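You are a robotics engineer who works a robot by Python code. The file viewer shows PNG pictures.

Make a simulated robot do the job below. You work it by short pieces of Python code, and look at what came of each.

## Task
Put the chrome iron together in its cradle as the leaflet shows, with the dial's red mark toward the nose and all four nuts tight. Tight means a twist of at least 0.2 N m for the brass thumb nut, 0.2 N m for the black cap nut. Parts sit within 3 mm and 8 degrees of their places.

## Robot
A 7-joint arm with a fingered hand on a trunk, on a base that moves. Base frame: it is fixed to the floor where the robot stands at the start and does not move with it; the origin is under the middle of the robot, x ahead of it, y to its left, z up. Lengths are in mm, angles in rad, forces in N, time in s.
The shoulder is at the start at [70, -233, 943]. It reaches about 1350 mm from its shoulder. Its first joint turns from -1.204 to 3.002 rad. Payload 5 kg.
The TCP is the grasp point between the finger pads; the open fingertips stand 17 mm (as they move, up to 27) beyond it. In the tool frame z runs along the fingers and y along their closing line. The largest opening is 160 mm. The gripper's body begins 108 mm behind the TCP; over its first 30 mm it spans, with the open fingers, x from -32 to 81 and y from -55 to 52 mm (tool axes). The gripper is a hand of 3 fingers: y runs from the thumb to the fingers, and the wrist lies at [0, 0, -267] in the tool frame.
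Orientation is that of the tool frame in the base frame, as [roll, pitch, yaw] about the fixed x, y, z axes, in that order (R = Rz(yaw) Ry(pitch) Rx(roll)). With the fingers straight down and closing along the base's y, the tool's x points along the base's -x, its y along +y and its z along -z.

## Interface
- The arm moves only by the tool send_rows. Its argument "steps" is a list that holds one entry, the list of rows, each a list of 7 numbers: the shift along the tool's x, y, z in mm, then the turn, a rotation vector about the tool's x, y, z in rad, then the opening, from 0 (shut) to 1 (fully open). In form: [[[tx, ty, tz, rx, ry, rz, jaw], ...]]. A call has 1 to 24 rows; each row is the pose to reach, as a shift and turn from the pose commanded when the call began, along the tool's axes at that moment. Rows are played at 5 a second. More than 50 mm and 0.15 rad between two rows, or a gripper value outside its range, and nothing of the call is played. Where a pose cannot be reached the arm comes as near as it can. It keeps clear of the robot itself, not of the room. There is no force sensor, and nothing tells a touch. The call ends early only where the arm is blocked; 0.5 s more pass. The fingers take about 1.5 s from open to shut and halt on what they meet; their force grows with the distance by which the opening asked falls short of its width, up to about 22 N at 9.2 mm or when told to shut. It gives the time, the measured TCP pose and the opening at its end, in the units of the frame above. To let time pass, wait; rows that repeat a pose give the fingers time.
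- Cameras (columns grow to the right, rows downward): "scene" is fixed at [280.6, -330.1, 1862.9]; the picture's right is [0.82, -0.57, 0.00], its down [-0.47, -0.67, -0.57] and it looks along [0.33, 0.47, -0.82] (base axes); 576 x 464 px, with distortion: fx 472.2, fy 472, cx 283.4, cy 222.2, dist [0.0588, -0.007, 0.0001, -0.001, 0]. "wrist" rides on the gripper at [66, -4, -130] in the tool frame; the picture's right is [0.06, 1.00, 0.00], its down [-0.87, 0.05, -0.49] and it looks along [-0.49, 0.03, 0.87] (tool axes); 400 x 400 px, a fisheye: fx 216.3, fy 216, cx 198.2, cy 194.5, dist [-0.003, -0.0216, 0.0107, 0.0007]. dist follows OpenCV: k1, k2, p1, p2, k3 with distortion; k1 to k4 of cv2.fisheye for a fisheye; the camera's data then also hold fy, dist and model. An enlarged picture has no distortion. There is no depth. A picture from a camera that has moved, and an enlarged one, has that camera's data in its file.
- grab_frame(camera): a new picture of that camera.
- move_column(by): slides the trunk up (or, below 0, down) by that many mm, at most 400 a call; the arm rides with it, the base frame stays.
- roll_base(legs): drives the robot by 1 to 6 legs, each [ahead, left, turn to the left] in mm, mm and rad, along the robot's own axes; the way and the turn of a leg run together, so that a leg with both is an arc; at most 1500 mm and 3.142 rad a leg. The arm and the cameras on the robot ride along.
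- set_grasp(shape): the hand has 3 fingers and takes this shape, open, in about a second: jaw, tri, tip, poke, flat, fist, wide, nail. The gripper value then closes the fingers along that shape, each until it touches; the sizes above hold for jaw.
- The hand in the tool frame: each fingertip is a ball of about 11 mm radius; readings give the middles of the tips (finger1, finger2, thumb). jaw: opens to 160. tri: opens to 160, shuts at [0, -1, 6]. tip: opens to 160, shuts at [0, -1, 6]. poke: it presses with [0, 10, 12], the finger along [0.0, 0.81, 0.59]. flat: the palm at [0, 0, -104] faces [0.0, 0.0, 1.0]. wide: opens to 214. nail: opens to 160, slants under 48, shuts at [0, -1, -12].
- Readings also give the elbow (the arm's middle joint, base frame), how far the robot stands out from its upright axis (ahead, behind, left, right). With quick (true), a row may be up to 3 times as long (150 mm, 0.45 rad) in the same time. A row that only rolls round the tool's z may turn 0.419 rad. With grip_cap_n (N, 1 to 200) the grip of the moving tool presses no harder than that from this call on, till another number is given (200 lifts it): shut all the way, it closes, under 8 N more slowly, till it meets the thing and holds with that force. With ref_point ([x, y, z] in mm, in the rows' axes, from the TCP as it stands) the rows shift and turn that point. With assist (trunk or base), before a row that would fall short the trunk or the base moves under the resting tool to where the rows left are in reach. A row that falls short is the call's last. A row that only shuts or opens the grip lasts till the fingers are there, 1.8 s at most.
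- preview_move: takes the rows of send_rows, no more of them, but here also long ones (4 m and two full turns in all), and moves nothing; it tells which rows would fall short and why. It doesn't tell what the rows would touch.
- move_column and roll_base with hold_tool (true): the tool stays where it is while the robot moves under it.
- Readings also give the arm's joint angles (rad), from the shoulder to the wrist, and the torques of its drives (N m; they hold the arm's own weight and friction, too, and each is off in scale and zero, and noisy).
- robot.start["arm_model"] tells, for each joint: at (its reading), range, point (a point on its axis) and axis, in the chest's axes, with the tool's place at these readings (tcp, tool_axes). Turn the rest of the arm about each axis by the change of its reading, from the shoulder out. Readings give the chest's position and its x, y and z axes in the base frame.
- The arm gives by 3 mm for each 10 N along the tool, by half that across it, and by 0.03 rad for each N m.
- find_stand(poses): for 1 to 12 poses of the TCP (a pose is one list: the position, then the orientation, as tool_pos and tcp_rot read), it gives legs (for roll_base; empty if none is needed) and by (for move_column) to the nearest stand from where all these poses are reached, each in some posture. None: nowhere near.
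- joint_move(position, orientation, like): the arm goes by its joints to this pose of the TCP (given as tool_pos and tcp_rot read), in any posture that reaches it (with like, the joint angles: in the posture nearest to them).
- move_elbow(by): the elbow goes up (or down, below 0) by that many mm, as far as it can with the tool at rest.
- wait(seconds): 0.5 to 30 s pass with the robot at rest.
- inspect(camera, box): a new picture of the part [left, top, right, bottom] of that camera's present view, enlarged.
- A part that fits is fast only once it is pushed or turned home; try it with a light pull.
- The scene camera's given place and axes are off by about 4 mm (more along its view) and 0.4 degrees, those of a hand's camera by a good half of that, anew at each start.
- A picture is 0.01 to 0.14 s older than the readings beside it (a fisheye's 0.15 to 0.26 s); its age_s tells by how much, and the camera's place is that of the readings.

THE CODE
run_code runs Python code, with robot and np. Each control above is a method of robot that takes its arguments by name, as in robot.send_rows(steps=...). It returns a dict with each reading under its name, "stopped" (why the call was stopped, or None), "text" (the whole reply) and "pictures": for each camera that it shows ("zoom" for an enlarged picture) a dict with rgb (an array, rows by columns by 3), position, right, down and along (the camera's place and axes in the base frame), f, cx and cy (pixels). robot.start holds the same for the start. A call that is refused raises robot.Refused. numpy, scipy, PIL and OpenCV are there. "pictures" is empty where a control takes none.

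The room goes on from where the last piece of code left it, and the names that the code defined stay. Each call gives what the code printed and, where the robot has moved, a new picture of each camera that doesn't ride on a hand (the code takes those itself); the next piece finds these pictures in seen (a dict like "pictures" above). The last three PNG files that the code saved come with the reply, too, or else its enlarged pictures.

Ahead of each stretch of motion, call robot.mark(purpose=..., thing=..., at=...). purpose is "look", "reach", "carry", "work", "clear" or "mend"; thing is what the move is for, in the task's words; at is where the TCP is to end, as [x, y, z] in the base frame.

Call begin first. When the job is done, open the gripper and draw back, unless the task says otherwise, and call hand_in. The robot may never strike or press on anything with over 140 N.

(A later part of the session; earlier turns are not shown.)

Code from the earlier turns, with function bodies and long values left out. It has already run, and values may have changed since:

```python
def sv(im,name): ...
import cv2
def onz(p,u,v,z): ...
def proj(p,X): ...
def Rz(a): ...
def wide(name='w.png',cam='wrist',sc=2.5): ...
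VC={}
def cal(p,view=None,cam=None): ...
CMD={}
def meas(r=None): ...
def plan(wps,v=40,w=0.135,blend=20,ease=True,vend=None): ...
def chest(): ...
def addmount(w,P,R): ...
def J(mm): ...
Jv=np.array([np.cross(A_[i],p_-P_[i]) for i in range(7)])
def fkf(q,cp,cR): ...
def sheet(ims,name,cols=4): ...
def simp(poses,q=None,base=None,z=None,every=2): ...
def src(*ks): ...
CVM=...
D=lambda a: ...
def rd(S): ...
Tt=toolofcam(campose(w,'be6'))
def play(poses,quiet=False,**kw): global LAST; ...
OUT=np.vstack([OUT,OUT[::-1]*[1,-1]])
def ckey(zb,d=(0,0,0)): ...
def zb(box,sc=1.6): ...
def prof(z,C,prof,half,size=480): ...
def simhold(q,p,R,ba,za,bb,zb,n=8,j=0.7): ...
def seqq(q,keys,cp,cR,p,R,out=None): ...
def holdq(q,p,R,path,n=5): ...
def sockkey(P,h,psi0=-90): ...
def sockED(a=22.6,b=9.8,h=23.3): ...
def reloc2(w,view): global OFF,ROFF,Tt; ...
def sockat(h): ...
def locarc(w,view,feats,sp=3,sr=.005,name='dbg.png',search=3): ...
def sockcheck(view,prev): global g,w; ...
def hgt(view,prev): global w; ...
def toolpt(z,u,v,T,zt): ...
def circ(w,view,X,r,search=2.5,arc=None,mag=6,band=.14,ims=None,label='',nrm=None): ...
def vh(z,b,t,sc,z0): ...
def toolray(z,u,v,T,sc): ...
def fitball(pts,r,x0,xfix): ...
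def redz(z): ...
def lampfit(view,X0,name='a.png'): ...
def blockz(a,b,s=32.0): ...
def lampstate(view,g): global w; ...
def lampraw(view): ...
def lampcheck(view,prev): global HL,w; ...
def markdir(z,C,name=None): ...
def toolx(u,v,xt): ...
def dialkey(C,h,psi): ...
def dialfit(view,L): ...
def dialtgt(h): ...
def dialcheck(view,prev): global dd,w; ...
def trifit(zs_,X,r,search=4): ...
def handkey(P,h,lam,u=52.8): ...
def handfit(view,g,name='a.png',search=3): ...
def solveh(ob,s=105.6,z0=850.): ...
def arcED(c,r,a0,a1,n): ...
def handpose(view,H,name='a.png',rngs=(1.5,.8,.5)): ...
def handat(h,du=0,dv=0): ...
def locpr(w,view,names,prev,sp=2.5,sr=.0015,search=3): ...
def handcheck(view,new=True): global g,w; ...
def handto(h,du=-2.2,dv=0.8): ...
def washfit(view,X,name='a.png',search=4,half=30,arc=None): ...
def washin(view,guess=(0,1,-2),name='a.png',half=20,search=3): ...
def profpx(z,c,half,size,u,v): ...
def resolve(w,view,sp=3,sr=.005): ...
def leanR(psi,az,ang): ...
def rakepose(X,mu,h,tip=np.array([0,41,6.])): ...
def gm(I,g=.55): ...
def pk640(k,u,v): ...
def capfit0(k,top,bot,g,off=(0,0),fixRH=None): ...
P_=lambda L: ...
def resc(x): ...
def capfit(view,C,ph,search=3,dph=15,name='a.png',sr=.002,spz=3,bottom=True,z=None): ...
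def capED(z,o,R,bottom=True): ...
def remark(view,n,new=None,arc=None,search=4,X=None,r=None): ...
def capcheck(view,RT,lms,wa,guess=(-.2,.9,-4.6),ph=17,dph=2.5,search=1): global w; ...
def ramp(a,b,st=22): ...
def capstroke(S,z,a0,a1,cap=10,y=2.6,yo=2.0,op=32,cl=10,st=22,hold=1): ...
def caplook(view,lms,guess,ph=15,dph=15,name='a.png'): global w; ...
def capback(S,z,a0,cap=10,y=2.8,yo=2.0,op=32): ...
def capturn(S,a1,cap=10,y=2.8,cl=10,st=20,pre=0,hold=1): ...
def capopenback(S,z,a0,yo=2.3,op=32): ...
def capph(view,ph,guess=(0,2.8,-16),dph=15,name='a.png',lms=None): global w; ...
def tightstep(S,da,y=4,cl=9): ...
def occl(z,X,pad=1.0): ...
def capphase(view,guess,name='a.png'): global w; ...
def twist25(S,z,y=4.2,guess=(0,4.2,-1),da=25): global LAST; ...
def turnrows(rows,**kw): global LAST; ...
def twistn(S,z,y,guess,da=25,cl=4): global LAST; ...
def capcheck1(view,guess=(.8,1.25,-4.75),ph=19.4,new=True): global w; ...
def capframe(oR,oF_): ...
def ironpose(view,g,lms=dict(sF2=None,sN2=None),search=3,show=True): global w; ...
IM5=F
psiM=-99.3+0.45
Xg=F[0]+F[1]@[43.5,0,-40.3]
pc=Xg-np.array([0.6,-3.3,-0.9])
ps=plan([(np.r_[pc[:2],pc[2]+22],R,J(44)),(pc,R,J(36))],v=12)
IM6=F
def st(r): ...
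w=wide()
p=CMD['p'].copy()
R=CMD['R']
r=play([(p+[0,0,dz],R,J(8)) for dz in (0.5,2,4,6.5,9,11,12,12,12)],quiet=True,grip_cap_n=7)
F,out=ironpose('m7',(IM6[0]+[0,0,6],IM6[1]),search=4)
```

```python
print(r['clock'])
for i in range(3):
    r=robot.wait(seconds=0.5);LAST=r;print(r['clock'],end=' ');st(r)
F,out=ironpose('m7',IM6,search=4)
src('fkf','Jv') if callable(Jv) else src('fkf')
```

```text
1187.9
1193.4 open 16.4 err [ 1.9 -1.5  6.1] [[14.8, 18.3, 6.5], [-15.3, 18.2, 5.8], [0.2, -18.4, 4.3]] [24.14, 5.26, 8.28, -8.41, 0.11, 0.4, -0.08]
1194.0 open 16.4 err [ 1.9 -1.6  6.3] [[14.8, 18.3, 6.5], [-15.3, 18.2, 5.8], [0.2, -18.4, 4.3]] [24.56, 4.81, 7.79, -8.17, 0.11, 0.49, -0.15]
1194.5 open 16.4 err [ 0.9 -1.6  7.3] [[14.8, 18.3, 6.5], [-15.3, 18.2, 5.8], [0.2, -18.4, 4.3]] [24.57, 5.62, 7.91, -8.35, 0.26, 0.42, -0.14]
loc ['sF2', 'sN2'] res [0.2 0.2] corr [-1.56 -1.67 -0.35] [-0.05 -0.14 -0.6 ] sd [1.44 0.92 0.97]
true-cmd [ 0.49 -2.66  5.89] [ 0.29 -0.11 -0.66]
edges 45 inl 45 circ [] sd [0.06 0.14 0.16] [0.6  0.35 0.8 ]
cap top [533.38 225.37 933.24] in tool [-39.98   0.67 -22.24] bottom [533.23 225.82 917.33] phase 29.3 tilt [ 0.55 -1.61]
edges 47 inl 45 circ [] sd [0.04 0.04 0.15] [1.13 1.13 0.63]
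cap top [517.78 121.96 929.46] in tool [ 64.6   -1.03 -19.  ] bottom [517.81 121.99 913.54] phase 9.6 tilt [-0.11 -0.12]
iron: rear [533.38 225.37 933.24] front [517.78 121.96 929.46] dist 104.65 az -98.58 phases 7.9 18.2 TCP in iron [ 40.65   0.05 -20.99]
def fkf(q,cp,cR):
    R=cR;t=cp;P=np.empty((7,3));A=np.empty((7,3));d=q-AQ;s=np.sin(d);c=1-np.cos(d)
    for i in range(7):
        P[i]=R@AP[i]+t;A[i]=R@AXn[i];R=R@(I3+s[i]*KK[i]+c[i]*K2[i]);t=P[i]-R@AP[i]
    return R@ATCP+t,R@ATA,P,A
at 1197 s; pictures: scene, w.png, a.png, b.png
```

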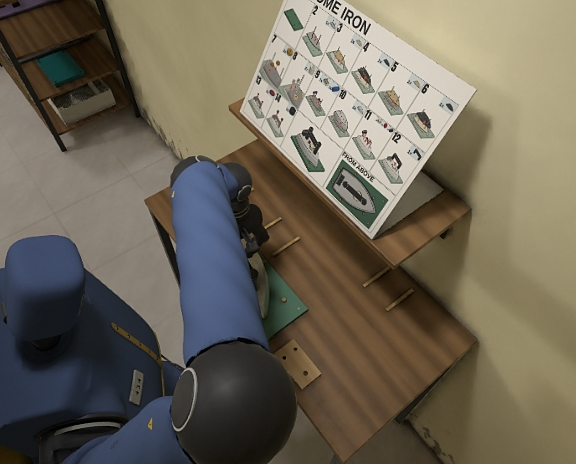

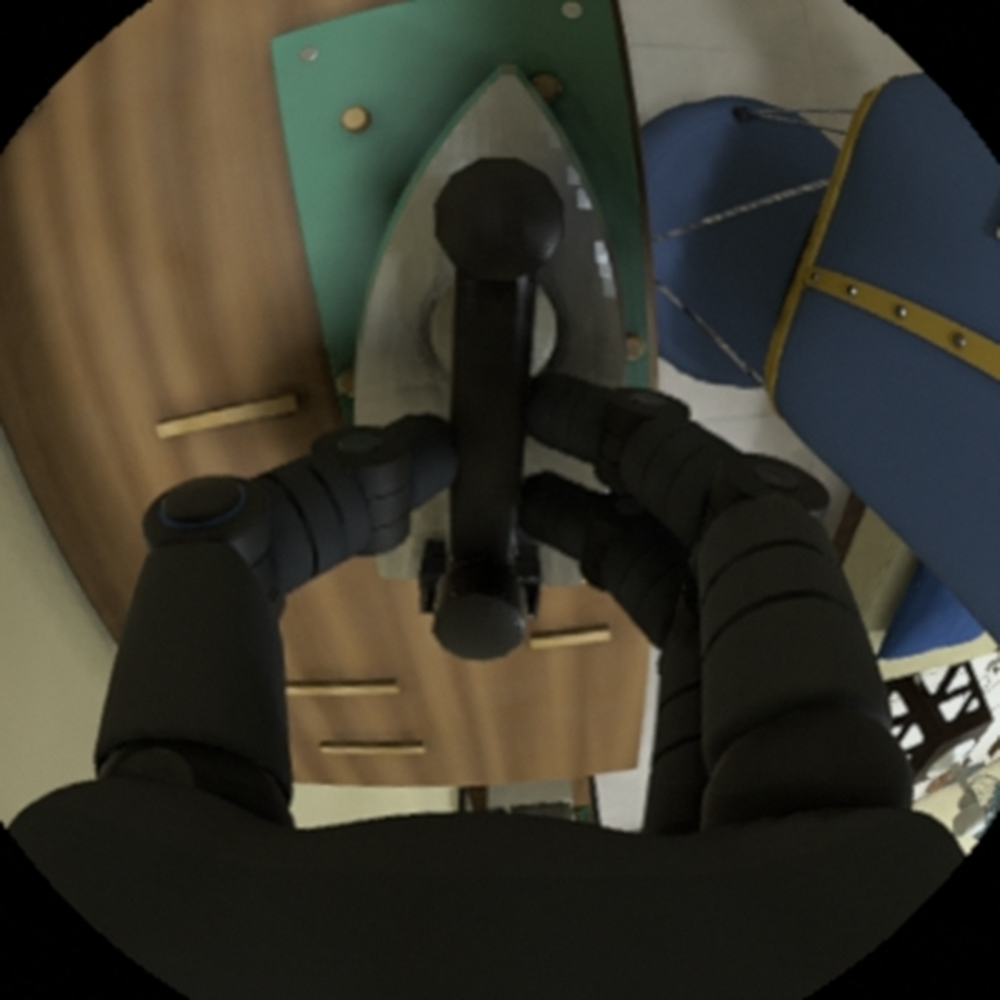

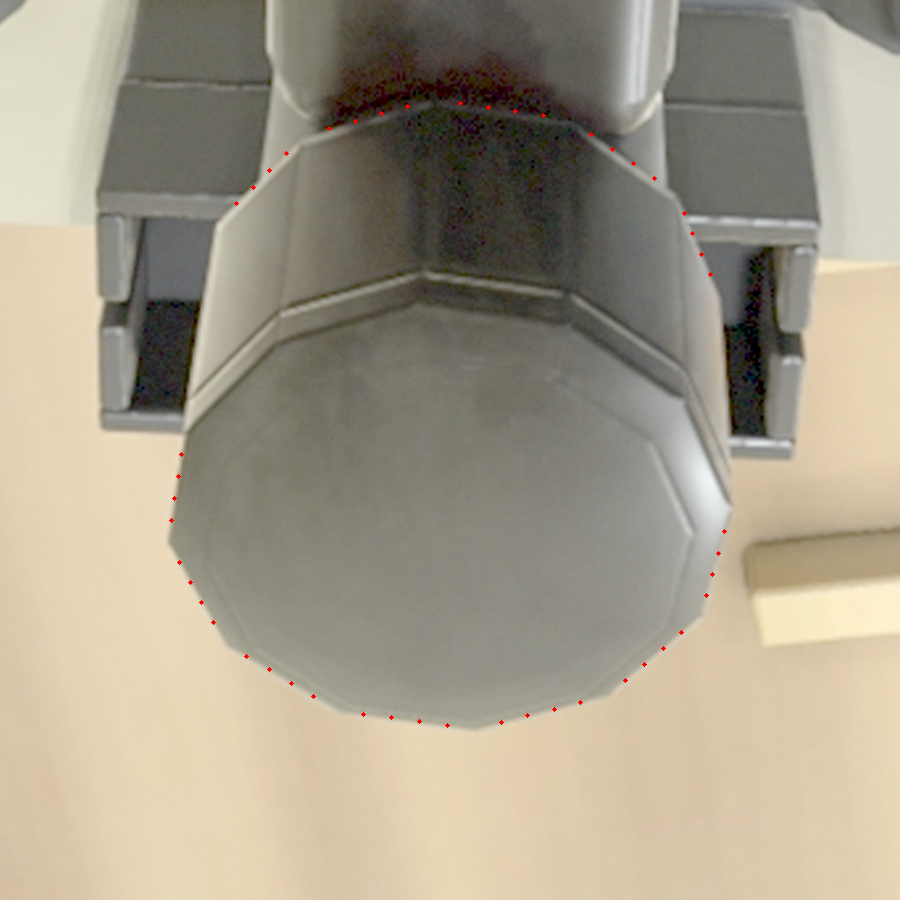

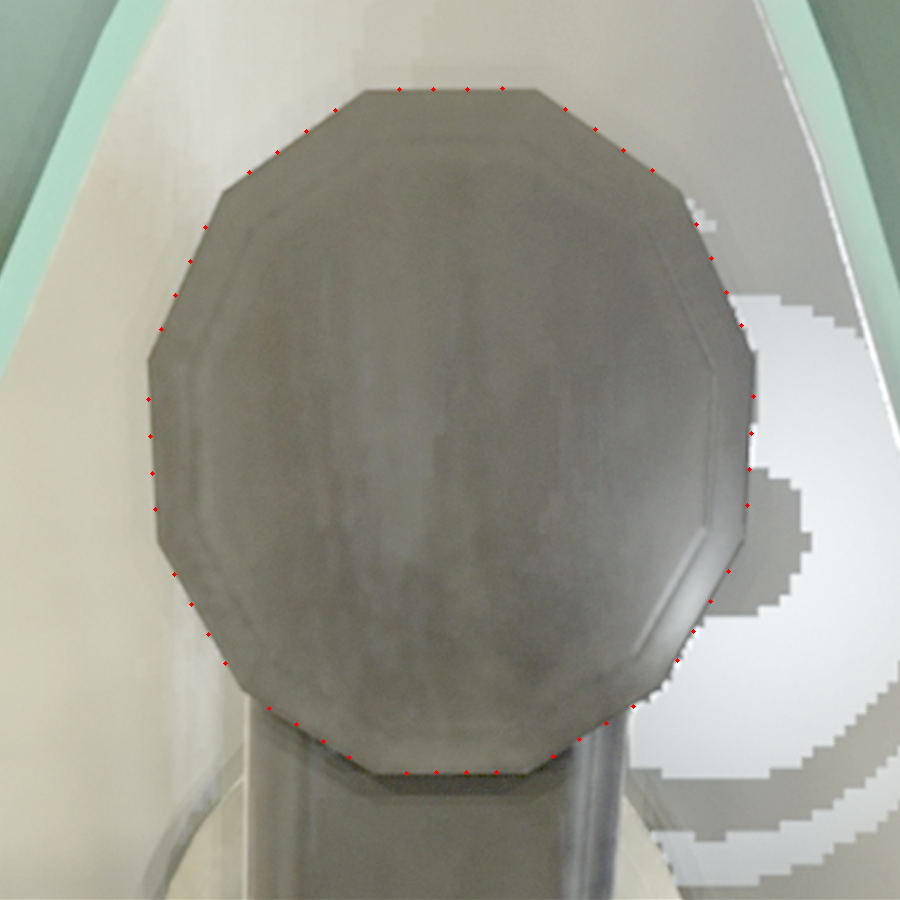

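```python
IM7=F
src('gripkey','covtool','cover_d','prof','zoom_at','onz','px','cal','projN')
print('OUT',np.array(OUT).round(1).tolist() if not callable(OUT) else '')
print('CVM',CVM if len(str(CVM))<1500 else str(CVM)[:1500])
c=robot.inspect(camera='scene',box=[325,160,395,235])['pictures']['zoom']['rgb']
sv(cv2.resize(gm(c,.7),None,fx=2,fy=2,interpolation=cv2.INTER_CUBIC),'c.png')
s0=robot.start['pictures']['scene']['rgb'];sv(cv2.resize(s0[225:345,195:325],None,fx=8,fy=8,interpolation=cv2.INTER_CUBIC),'a.png')
```

```text
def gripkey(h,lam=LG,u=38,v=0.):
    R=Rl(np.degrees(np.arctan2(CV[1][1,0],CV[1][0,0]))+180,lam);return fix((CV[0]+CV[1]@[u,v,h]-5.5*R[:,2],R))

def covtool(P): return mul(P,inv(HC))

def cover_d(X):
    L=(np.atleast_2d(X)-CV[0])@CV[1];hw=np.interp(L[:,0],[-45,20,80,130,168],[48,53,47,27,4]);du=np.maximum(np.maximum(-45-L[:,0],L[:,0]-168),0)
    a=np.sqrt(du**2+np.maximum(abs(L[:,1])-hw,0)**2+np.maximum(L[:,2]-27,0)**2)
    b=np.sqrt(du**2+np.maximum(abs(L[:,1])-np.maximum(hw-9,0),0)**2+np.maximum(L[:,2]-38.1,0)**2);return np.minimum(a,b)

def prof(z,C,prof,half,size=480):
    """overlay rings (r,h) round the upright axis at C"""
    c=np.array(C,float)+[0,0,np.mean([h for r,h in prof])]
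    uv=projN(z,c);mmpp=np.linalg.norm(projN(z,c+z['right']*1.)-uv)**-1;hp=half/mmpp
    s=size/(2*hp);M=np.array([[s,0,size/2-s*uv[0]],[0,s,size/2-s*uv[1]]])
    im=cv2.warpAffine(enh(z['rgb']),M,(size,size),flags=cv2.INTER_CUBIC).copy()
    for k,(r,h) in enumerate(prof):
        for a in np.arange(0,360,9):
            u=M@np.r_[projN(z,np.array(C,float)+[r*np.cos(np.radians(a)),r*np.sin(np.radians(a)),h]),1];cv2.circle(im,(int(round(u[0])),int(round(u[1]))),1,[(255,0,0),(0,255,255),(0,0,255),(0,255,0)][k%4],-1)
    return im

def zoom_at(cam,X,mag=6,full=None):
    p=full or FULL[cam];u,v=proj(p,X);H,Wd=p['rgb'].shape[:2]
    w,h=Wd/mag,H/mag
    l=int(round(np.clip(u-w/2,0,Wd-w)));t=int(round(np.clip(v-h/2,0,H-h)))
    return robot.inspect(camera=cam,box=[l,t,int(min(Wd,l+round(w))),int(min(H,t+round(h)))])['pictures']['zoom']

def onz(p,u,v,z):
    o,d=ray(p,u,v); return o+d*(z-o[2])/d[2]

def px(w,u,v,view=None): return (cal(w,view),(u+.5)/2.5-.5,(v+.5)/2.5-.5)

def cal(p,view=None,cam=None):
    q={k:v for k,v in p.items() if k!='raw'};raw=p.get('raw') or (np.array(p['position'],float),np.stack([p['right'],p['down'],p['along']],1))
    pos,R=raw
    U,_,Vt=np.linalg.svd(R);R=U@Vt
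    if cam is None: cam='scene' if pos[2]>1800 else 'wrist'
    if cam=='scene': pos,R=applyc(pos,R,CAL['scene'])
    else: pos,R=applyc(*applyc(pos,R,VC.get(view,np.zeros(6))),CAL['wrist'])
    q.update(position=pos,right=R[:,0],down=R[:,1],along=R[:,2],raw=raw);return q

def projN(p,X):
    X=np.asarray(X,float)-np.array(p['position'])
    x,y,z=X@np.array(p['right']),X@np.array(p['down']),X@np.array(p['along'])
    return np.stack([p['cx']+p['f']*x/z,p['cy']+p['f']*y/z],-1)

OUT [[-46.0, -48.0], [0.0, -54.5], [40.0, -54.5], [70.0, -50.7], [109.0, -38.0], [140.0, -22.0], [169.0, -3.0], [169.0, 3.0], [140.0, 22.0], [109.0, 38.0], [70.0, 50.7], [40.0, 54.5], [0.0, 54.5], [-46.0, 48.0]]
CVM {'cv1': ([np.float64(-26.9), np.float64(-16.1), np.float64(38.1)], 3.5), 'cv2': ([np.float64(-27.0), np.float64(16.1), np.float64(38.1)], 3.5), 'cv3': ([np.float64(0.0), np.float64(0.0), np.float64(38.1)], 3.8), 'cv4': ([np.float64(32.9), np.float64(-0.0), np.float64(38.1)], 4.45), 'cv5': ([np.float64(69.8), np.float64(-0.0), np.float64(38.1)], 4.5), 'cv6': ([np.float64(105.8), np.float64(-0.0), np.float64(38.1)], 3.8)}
at 1199 s; pictures: c.png, a.png
```

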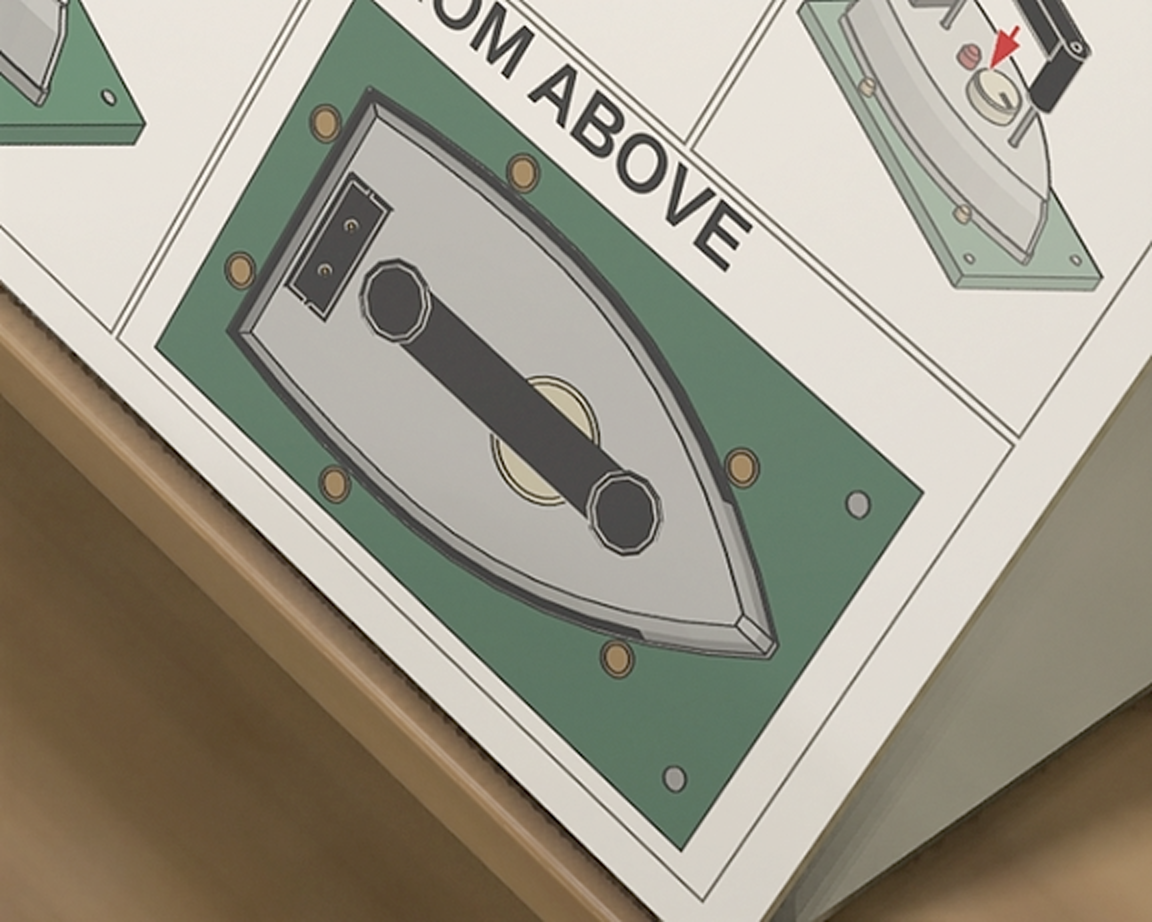

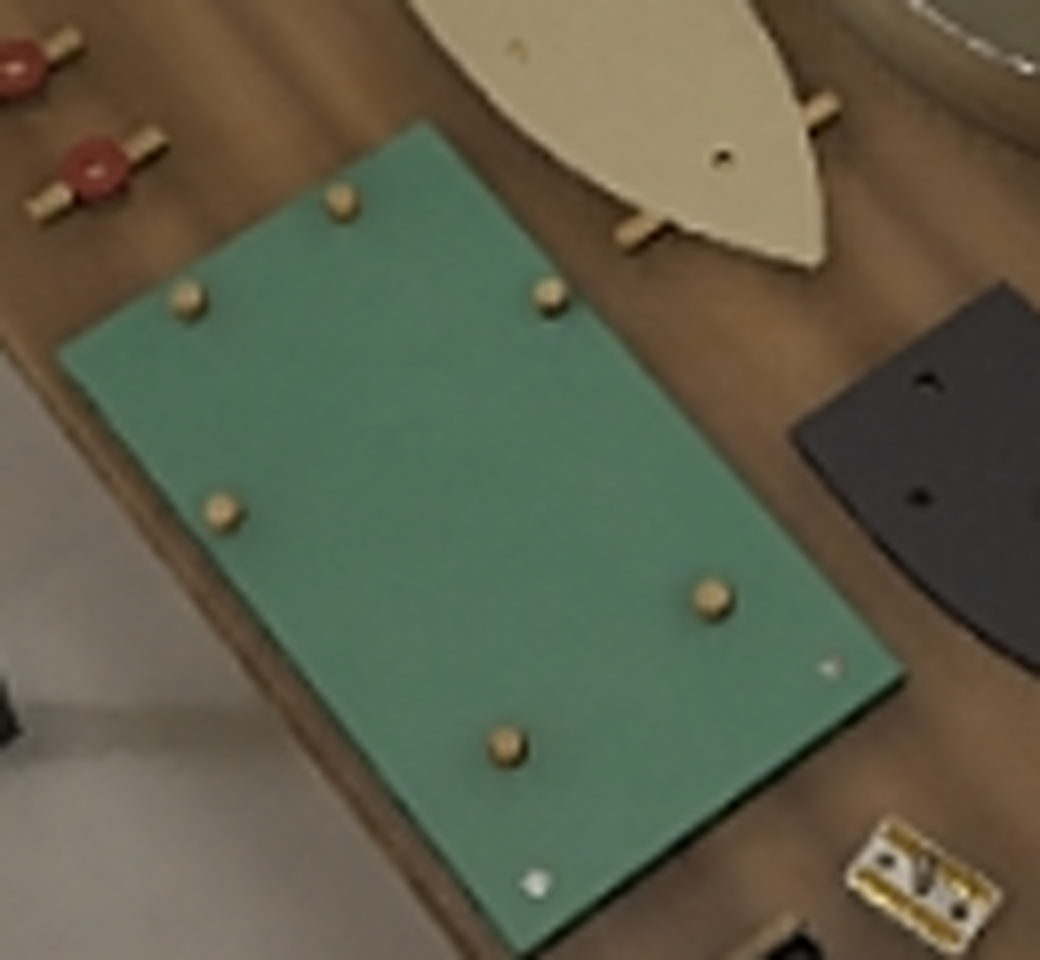

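```python
sc0=cal(robot.start['pictures']['scene'])
PG=[]
for u,v in ((187,297),(341,199),(549,293),(712,595),(506,742),(221,509)):
    PG.append(onz(sc0,195+(u+.5)/8-.5,225+(v+.5)/8-.5,818.5))
PG=np.array(PG);print(PG)
for u,v in ((830,668),(537,884)): print('screw',onz(sc0,195+(u+.5)/8-.5,225+(v+.5)/8-.5,811.8))
IRC=(np.array([526.9,201.0,0]),Rz(np.radians(-87.77)))
print('pegs in seated frame',((PG-IRC[0])@IRC[1]).round(1))
ims=[];PW={}
for i in (2,3,4,5):
    try:
        c=circ(w,'m7',PG[i],5.0,search=4,band=.2,mag=6,ims=ims,label=str(i));PW[i]=c[0];print(i,c[0],c[1],(c[0]-IRC[0])@IRC[1])
    except Exception as e: print(i,e)
sheet(ims,'a.png',4)
def plan2(Fs,name='b.png',extra=[]):
    s=3.2;I=np.full((1000,700,3),255,np.uint8);f=lambda X:(int(350+s*(X[0]-528)),int(500-s*(X[1]-155)))
    for X in PG: cv2.circle(I,f(X),int(6*s),(150,100,0),2)
    for F_,col in Fs:
        P=np.array([f(F_[0]+F_[1]@[u,v,-110]) for u,v in OUT]);cv2.polylines(I,[P],True,col,1)
    for X,r_ in extra: cv2.circle(I,f(X),int(r_*s),(0,0,0),1)
    sv(I,name)
plan2([(IRC,(0,160,0)),(IM7,(255,0,0))])
```

```text
[[494.01 255.86 818.5 ]
 [552.97 259.17 818.5 ]
 [588.71 191.94 818.5 ]
 [571.32  76.67 818.5 ]
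 [494.81  72.48 818.5 ]
 [464.92 185.52 818.5 ]]
screw [588.57  39.65 811.8 ]
screw [479.78  33.42 811.8 ]
pegs in seated frame [[-56.1 -30.7 818.5]
 [-57.1  28.3 818.5]
 [ 11.5  61.4 818.5]
 [126.   39.5 818.5]
 [127.2 -37.1 818.5]
 [ 13.1 -62.5 818.5]]
2 [589.98 187.49 818.5 ] 5.08760315737256 [ 15.95  62.5  818.5 ]
3 [570.16  73.33 818.5 ] 4.494234847316904 [129.26  38.26 818.5 ]
4 [494.33  70.8  818.5 ] 6.1092072331561615 [128.84 -37.62 818.5 ]
5 [465.68 183.28 818.5 ] 5.119100564400414 [ 15.33 -61.86 818.5 ]
at 1203 s; pictures: a.png, b.png
```

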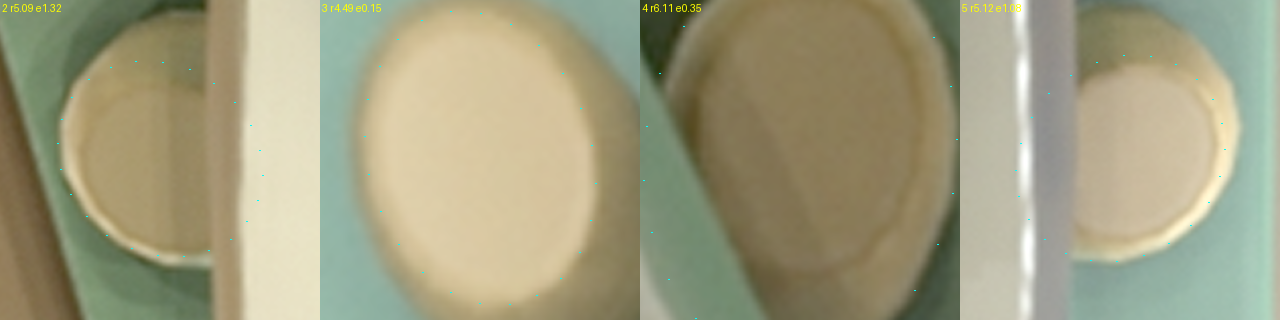

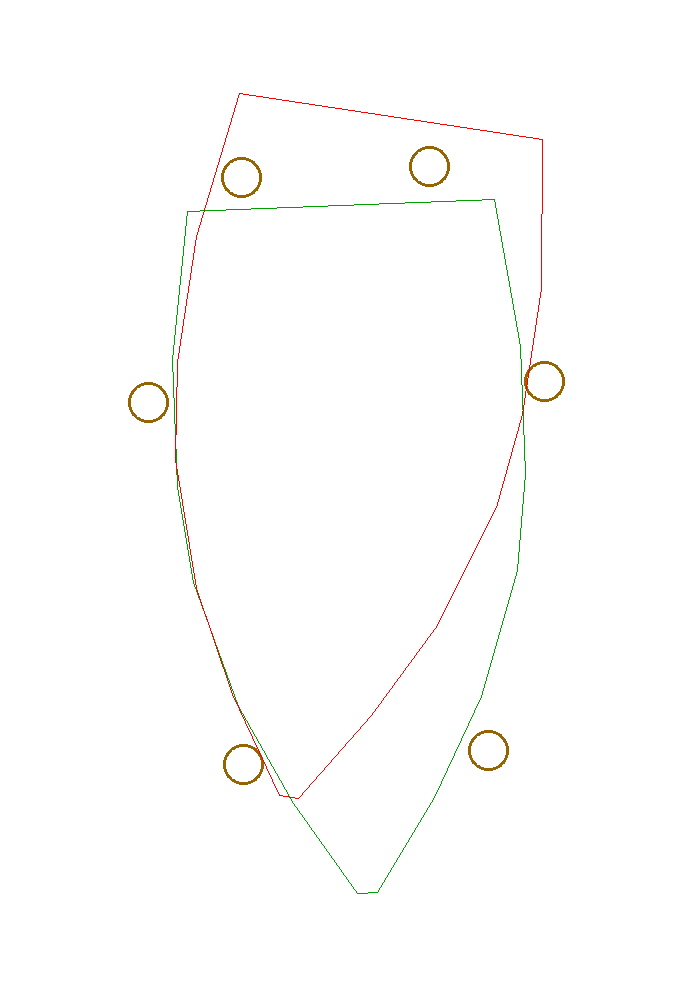

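```python
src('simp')
OFFn=np.array([0.5,-3.2,-0.5])
def pushkey(F,gap,v=-30,z=837.,dl=-10,o=6):
    a=np.degrees(np.arctan2(F[1][1,0],F[1][0,0]));R=D(a+dl)
    B=F[0]+F[1]@[-46-10.2-gap,v,-94];B[2]=z
    return B-R@[15,o/2+10.8,6]-OFFn,R
F=IM7;R0=CMD['R']
pk,Rk=pushkey(F,8)
pa=CMD['p']+[0,0,12];pb=F[0]+F[1]@[-50,0,0]-OFFn;pb[2]=922
pc=np.r_[pk[:2]+[1.5,5],893]
print(pa,pb,pc,pk)
ps=[(CMD['p']+[0,0,4],R0,J(24)),(CMD['p']+[0,0,7],R0,J(44)),(CMD['p']+[0,0,9],R0,J(56))]
sv0=dict(CMD);CMD.update(p=ps[-1][0],jaw=J(56))
ps+=plan([(pb,R0,J(56)),(pc,Rk,J(25)),(pk,Rk,J(6),14)],v=24)
CMD.update(sv0)
print(len(ps));simp(ps,None,None,None,0)
for p_,R_,j_ in ps: print((F[1].T@(p_+OFFn-F[0])).round(0),round(j_*160))
```

```text
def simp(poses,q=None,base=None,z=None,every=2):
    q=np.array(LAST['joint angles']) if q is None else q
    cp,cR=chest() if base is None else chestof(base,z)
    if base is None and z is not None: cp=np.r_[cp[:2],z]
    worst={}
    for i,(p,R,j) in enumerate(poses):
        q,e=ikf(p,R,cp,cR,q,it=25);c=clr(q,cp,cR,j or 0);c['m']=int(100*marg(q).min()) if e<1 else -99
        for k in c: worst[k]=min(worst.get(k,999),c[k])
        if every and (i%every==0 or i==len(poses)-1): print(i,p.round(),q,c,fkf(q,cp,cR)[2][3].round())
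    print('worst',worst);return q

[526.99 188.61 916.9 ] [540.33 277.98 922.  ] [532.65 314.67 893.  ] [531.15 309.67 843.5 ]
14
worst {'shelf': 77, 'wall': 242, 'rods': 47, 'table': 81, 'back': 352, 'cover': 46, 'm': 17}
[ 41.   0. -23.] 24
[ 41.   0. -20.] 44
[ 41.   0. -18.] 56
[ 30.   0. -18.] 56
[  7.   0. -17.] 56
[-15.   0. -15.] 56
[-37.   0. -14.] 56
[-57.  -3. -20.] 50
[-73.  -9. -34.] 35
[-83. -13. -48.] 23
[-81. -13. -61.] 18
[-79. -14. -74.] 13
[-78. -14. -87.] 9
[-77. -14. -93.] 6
at 1203 s; pictures: none, as the robot has not moved
```

```python
robot.mark(purpose='mend',thing='heel of the iron',at=[float(x) for x in pk+OFFn])
r=play(ps[:3]+[ps[2]]+ps[3:]+[ps[-1]]*2);st(r)
w=wide();addmount(w,*meas());VC['m8']=np.r_[VC['m7']];reloc2(w,'m8')
sv(gm(cv2.resize(w['rgb'],(1000,1000),interpolation=cv2.INTER_CUBIC),.6),'w.png')
z=robot.inspect(camera='scene',box=[196,216,316,328]);sv(z['pictures']['zoom']['rgb'],'s.png')
```

```text
t 1206.5 pos [531.5, 310.2, 845.4] rot [3.137, 0.003, -1.885] open 7.9 stopped None
  q [ 2.5  -0.08 -1.66  2.   -0.94  0.74  0.66] elbow [397.3, -101.6, 1342.3] base [76.7, 188.7, -0.376] chest z 898.4 shelf: 191.0 126.0 126.0
  err [0.35 0.53 1.9 ] [0.25 0.2  0.58] {'shelf': 80, 'wall': 252, 'rods': 48, 'table': 84, 'back': 381, 'cover': 48}
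open 7.9 err [0.3 0.5 1.9] [[14.4, 13.2, 6.4], [-15.6, 12.6, 5.8], [0.3, -13.8, 4.2]] [30.59, 17.18, 12.35, -13.46, 0.08, 0.0, -0.25]
true-cmd [ 0.65 -2.2   0.82] [ 0.19  0.18 -0.11]
at 1206 s; pictures: scene, w.png, s.png
```

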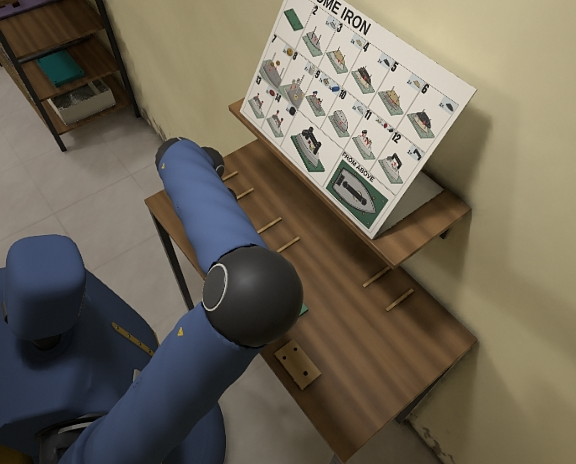

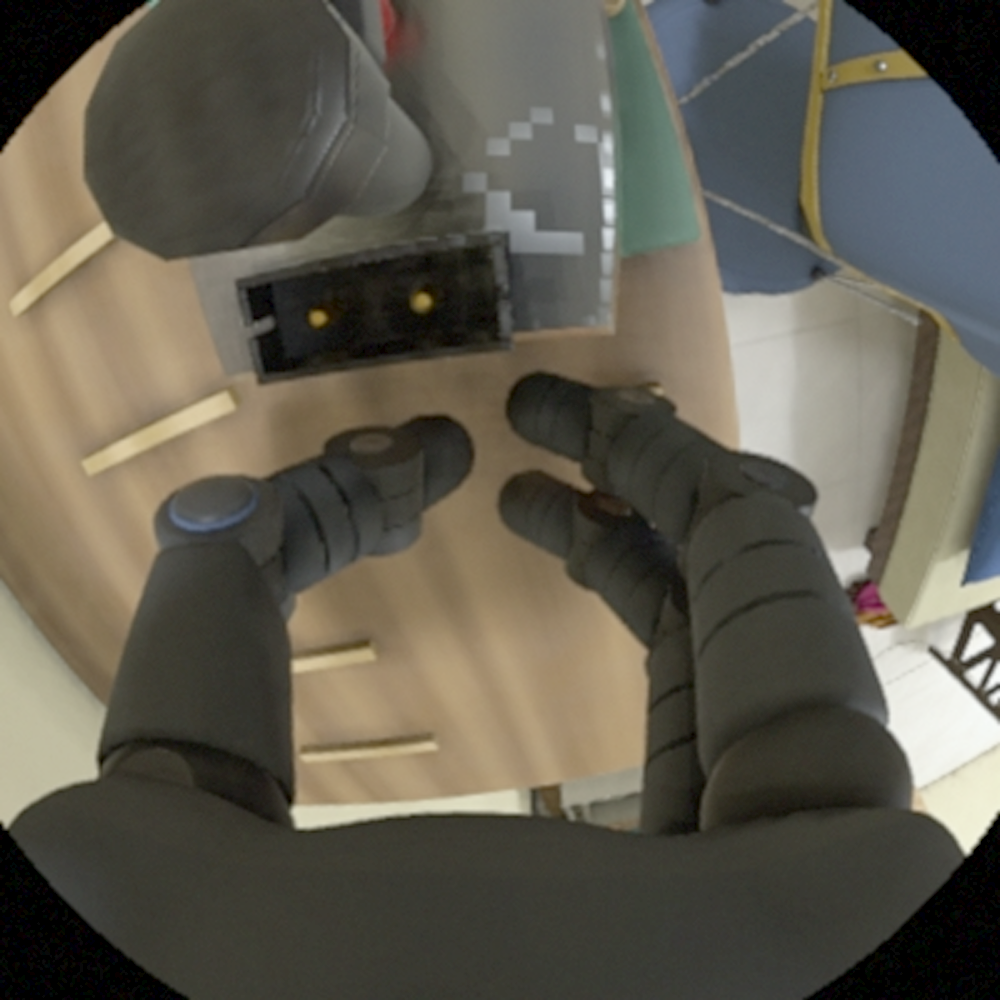

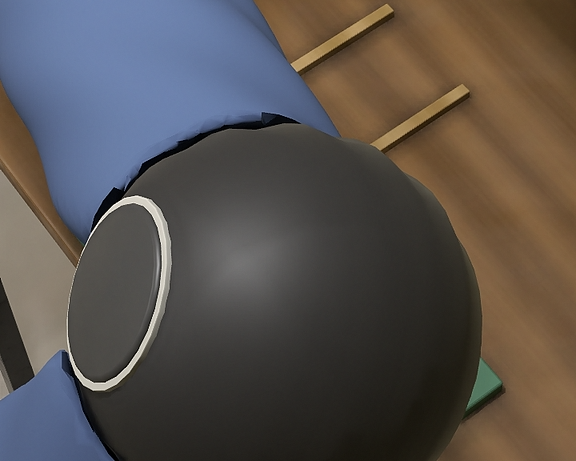

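```python
def overlay(view,F,name='a.png',S=1200):
    c=cal(w,view);k=S/w['rgb'].shape[0];I=gm(cv2.resize(w['rgb'],(S,S),interpolation=cv2.INTER_CUBIC),.6).copy()
    def dot(X,col):
        u,v=proj(c,np.array(X,float));cv2.circle(I,(int((u+.5)*k),int((v+.5)*k)),2,col,-1)
    O=np.array(OUT)
    for i in range(len(O)):
        for t in np.linspace(0,1,8): dot(F[0]+F[1]@np.r_[O[i]*(1-t)+O[(i+1)%len(O)]*t,-81],(255,0,0))
    for v_ in (9,-9): dot(F[0]+F[1]@[-28.3,v_-1,-47.3],(255,0,255))
    for a in np.radians(np.arange(0,360,20)):
        dot(F[0]+F[1]@[13.2*np.cos(a),13.2*np.sin(a),-1],(0,255,0))
        for X in PGt: dot(X+[5*np.cos(a),5*np.sin(a),0],(0,255,255))
    sv(I,name)
PGt=PG+[0,-2.6,0]
overlay('m8',IM7)
def pinsnow(view,F):
    ims=[];o=[]
    for v_ in (8,-10):
        c=circ(w,view,F[0]+F[1]@[-28.3,v_,-47.3],1.2,search=4,band=.3,mag=6,ims=ims);o.append(c[0]);print(c[0],c[1])
    sheet(ims,'b.png',2);return o
pn=pinsnow('m8',IM7)
print([IM7[1].T@(x-IM7[0]) for x in pn])
print('ball in iron',IM7[1].T@(Tt[0]+Tt[1]@LAST['fingertips'][0]-IM7[0]))
```

```text
[545.45 252.45 886.99] 1.109153027408268
[527.69 255.12 886.99] 1.1391016942785501
[array([-26.88,   7.9 , -47.25]), array([-26.88, -10.07, -47.25])]
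ball in iron [-65.61 -29.35 -97.73]
at 1206 s; pictures: a.png, b.png
```

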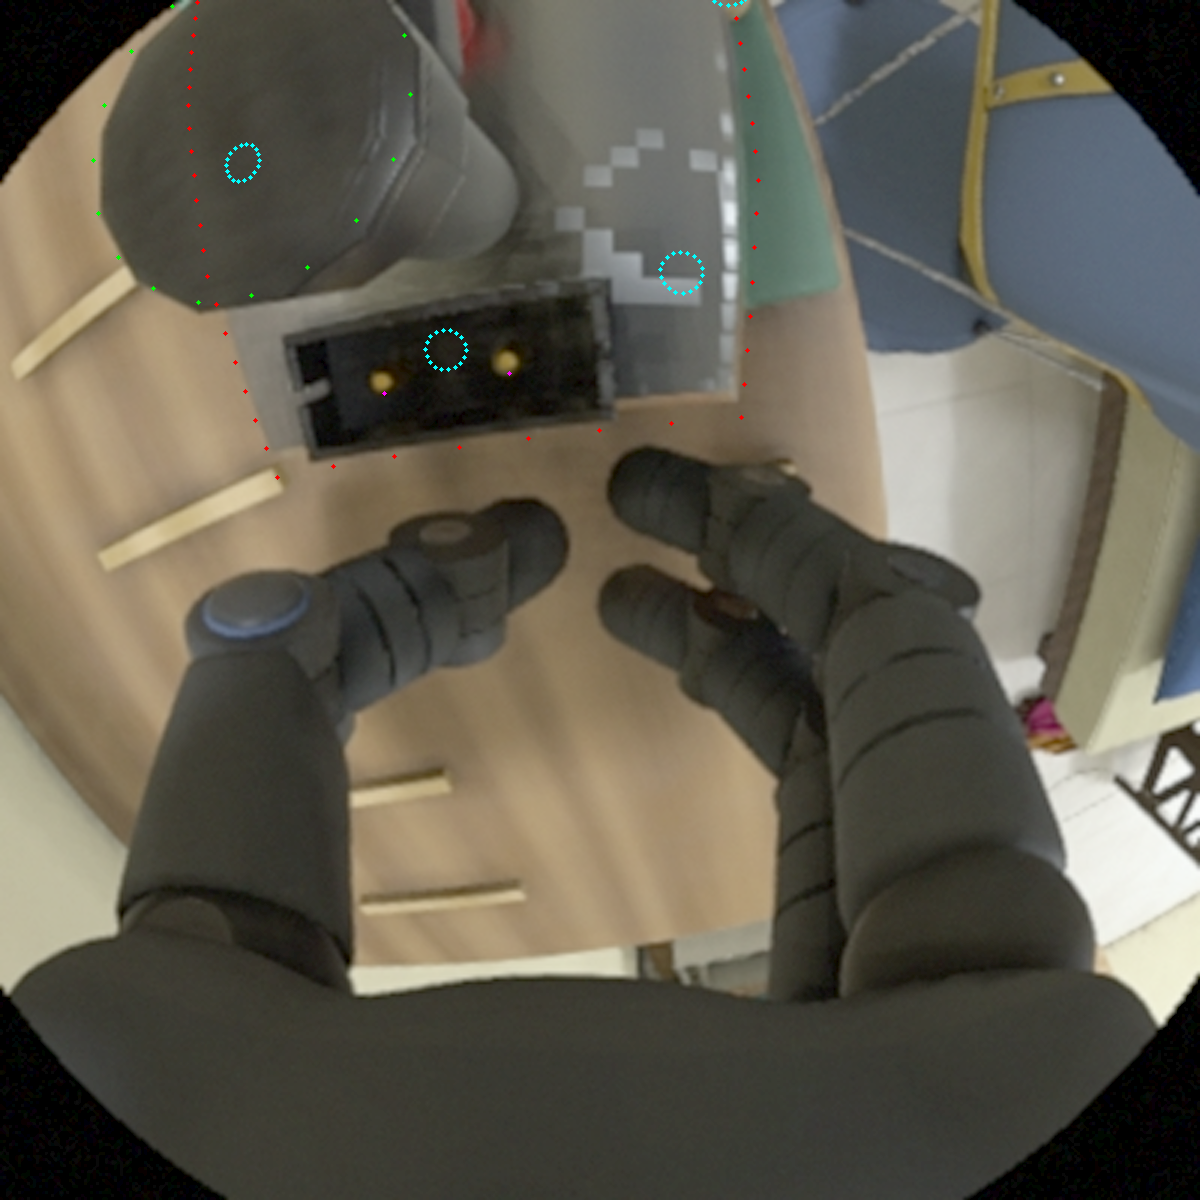

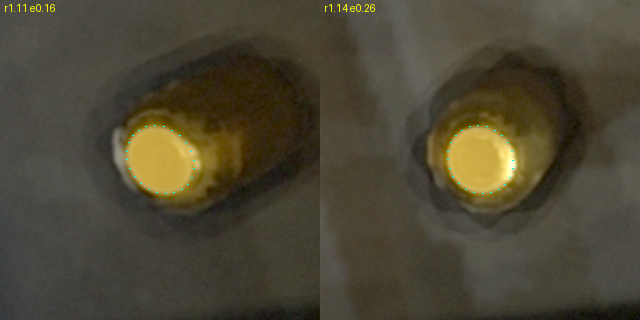

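```python
OFFn=np.array([0.6,-2.4,0.3])
def ballpose(B,ps_,o=6): 
    R=D(ps_);return (np.array(B,float)-R@[15,o/2+10.8,6]-OFFn,R,J(o))
Bs=np.array([512.5,284.8,837.]);Be=np.array([494.9,252.0,837.])
robot.mark(purpose='mend',thing='heel of the iron',at=[float(x) for x in ballpose(Be,-98)[0]])
k1=ballpose(Bs,-108.6);k2=ballpose(Bs+.6*(Be-Bs),-102.5)
ps=plan([k1,k2+(4,)],v=6)
print(len(ps),LAST['joint torques']);tq0=np.array(LAST['joint torques'])
r=play(ps+[ps[-1]]*2);st(r)
def force(r,t0):
    q=np.array(r['joint angles']);p,R,P,A=fkf(q,*chest());Jm=np.cross(A,p-P).T/1000
    return -np.linalg.lstsq(Jm.T[:6],(np.array(r['joint torques'])-t0)[:6],rcond=None)[0]
print('force on hand',force(r,tq0))
w=wide();addmount(w,*meas());VC['m9']=np.r_[VC['m7']];reloc2(w,'m9')
Fg=(IM7[0]*.4+.6*np.array([526.9,201,927.5])+[0,0,3],Rz(np.radians(-92)))
overlay('m9',Fg)
```

```text
9 [30.59, 17.18, 12.35, -13.46, 0.08, 0.0, -0.25]
t 1208.8 pos [518.0, 279.3, 842.7] rot [3.141, 0.013, -1.786] open 5.8 stopped None
  q [ 2.5  -0.02 -1.67  2.07 -0.92  0.72  0.57] elbow [387.2, -131.7, 1345.3] base [76.7, 188.7, -0.376] chest z 900.0 shelf: 206.0 143.0 143.0
  err [-0.06  0.12  0.  ] [ 0.73 -0.13  0.17] {'shelf': 97, 'wall': 266, 'rods': 35, 'table': 83, 'back': 377, 'cover': 31}
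open 5.8 err [-0.1  0.1  0. ] [[14.4, 13.2, 6.4], [-14.8, 13.5, 8.1], [-0.1, -14.7, 5.0]] [29.71, 15.63, 9.4, -10.28, -1.58, 0.88, -0.32]
force on hand [1.06 4.56 4.78]
true-cmd [ 0.03  0.39 -0.07] [ 0.67 -0.15 -0.47]
at 1209 s; pictures: scene, w.png, a.png
```

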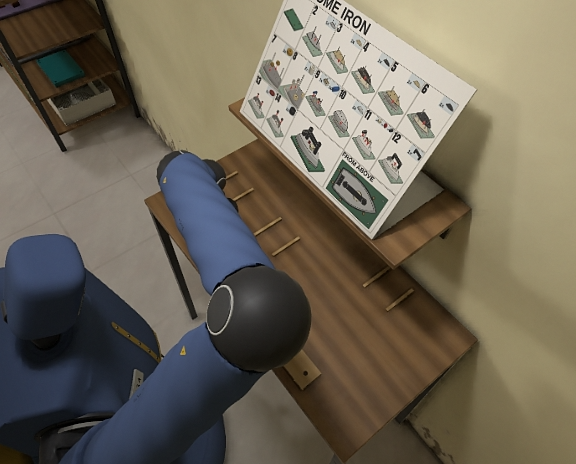

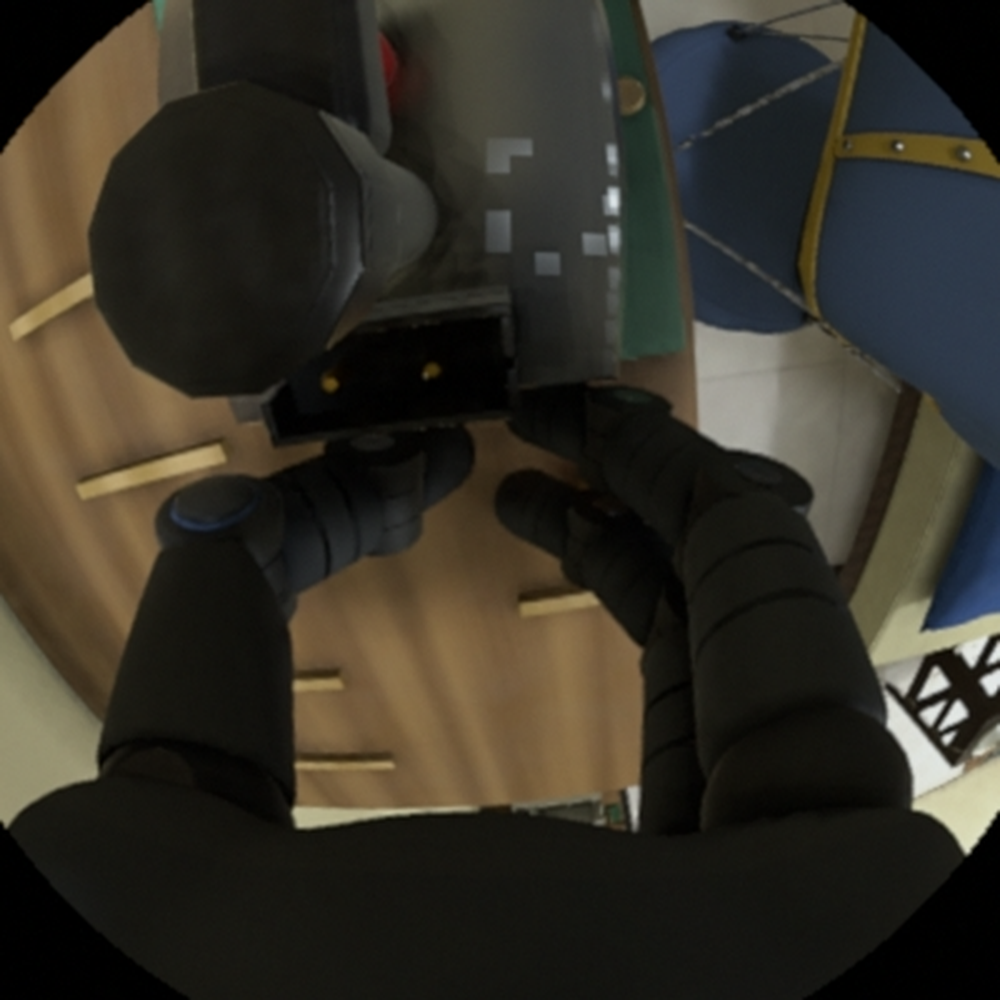

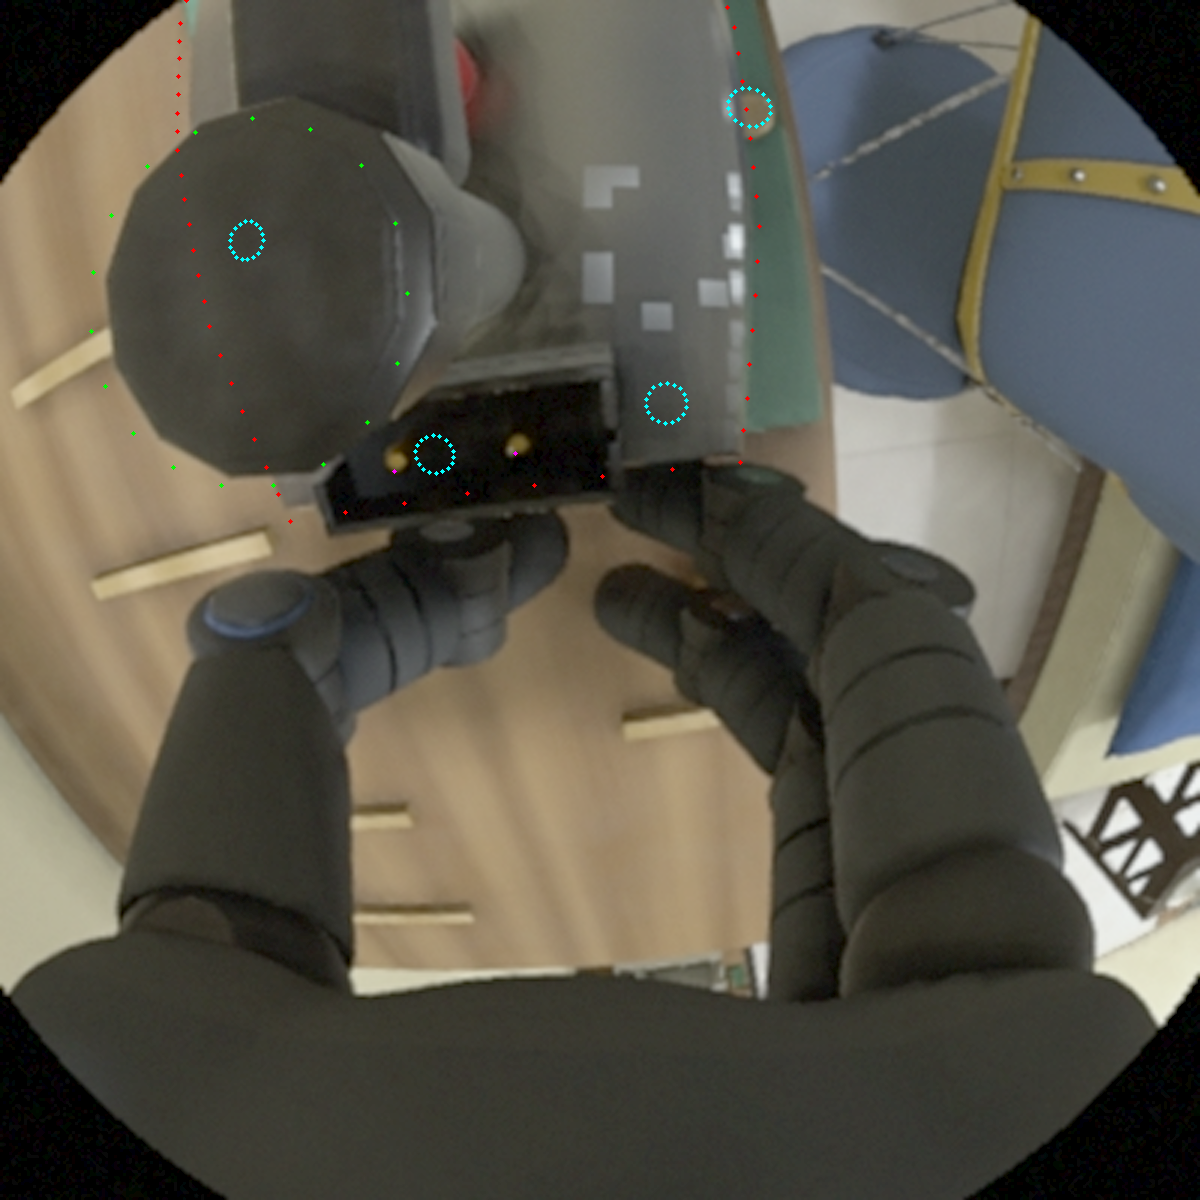

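```python
Fg=(np.array([528.5,209.5,933.5]),Rz(np.radians(-92)))
pn=pinsnow('m9',(Fg[0]+[0,1.5,1],Fg[1]))
d=pn[0]-pn[1];a=np.degrees(np.arctan2(d[1],d[0]))-90;print('az',a)
Rq=Rz(np.radians(a));o=(pn[0]+pn[1])/2-Rq@[-26.88-1.6,-1.08,0];print('R1 at pin level',o)
B=Tt[0]+Tt[1]@LAST['fingertips'][0];print('ball',B,Rq.T@(B-o))
ims=[];c=circ(w,'m9',PGt[5],4.6,search=3,band=.15,mag=6,ims=ims);print(c[0],c[1],PW[5]);sheet(ims,'a.png',1)
```

```text
[537.06 237.22 887.2 ] 1.098135689214021
[519.24 237.96 887.2 ] 1.1145309820592484
az -92.35960031504104
R1 at pin level [528.06 209.09 887.2 ]
ball [502.02 268.57 836.06] [-58.36 -28.47 -51.14]
[464.07 183.7  818.5 ] 4.7758464848909075 [465.68 183.28 818.5 ]
at 1209 s; pictures: b.png, a.png
```

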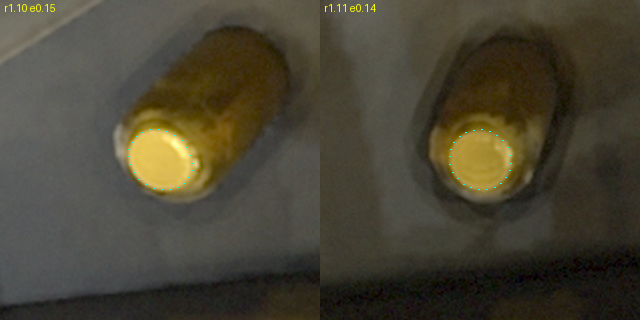

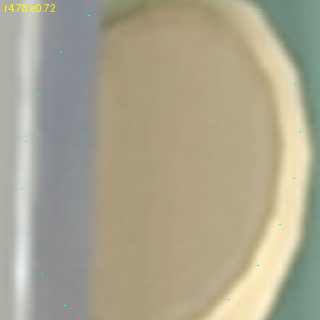

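```python
k3=ballpose([495.2,250.8,837.],-98)
ps=plan([k3+(3.5,)],v=4)
r=play(ps+[ps[-1]]*2);st(r);print('force on hand',force(r,tq0))
w=wide();addmount(w,*meas());VC['m10']=np.r_[VC['m7']];reloc2(w,'m10')
Fg=(np.array([526.9,201,927.5]),Rz(np.radians(-87.8)))
overlay('m10',Fg)
pn=pinsnow('m10',Fg)
```

```text
t 1210.7 pos [511.4, 264.0, 844.6] rot [3.141, 0.005, -1.706] open 5.8 stopped None
  q [ 2.52  0.   -1.68  2.1  -0.9   0.73  0.5 ] elbow [376.8, -140.7, 1352.5] base [76.7, 188.7, -0.376] chest z 898.8 shelf: 213.0 149.0 149.0
  err [ 1.05 -2.13  1.9 ] [ 0.29 -0.01  0.25] {'shelf': 103, 'wall': 271, 'rods': 35, 'table': 84, 'back': 374, 'cover': 28}
open 5.8 err [ 1.  -2.1  1.9] [[14.4, 13.2, 6.4], [-14.8, 13.5, 8.1], [-0.1, -14.7, 5.0]] [30.2, 14.42, 11.01, -12.74, -0.69, 0.25, -0.18]
force on hand [-0.72 -0.56  4.59]
true-cmd [-0.12 -2.95  0.76] [ 0.35 -0.13 -0.28]
[533.38 225.95 880.2 ] 1.0898026279366595
[515.35 225.05 880.2 ] 1.1039428595020286
at 1213 s; pictures: scene, w.png, a.png, b.png
```

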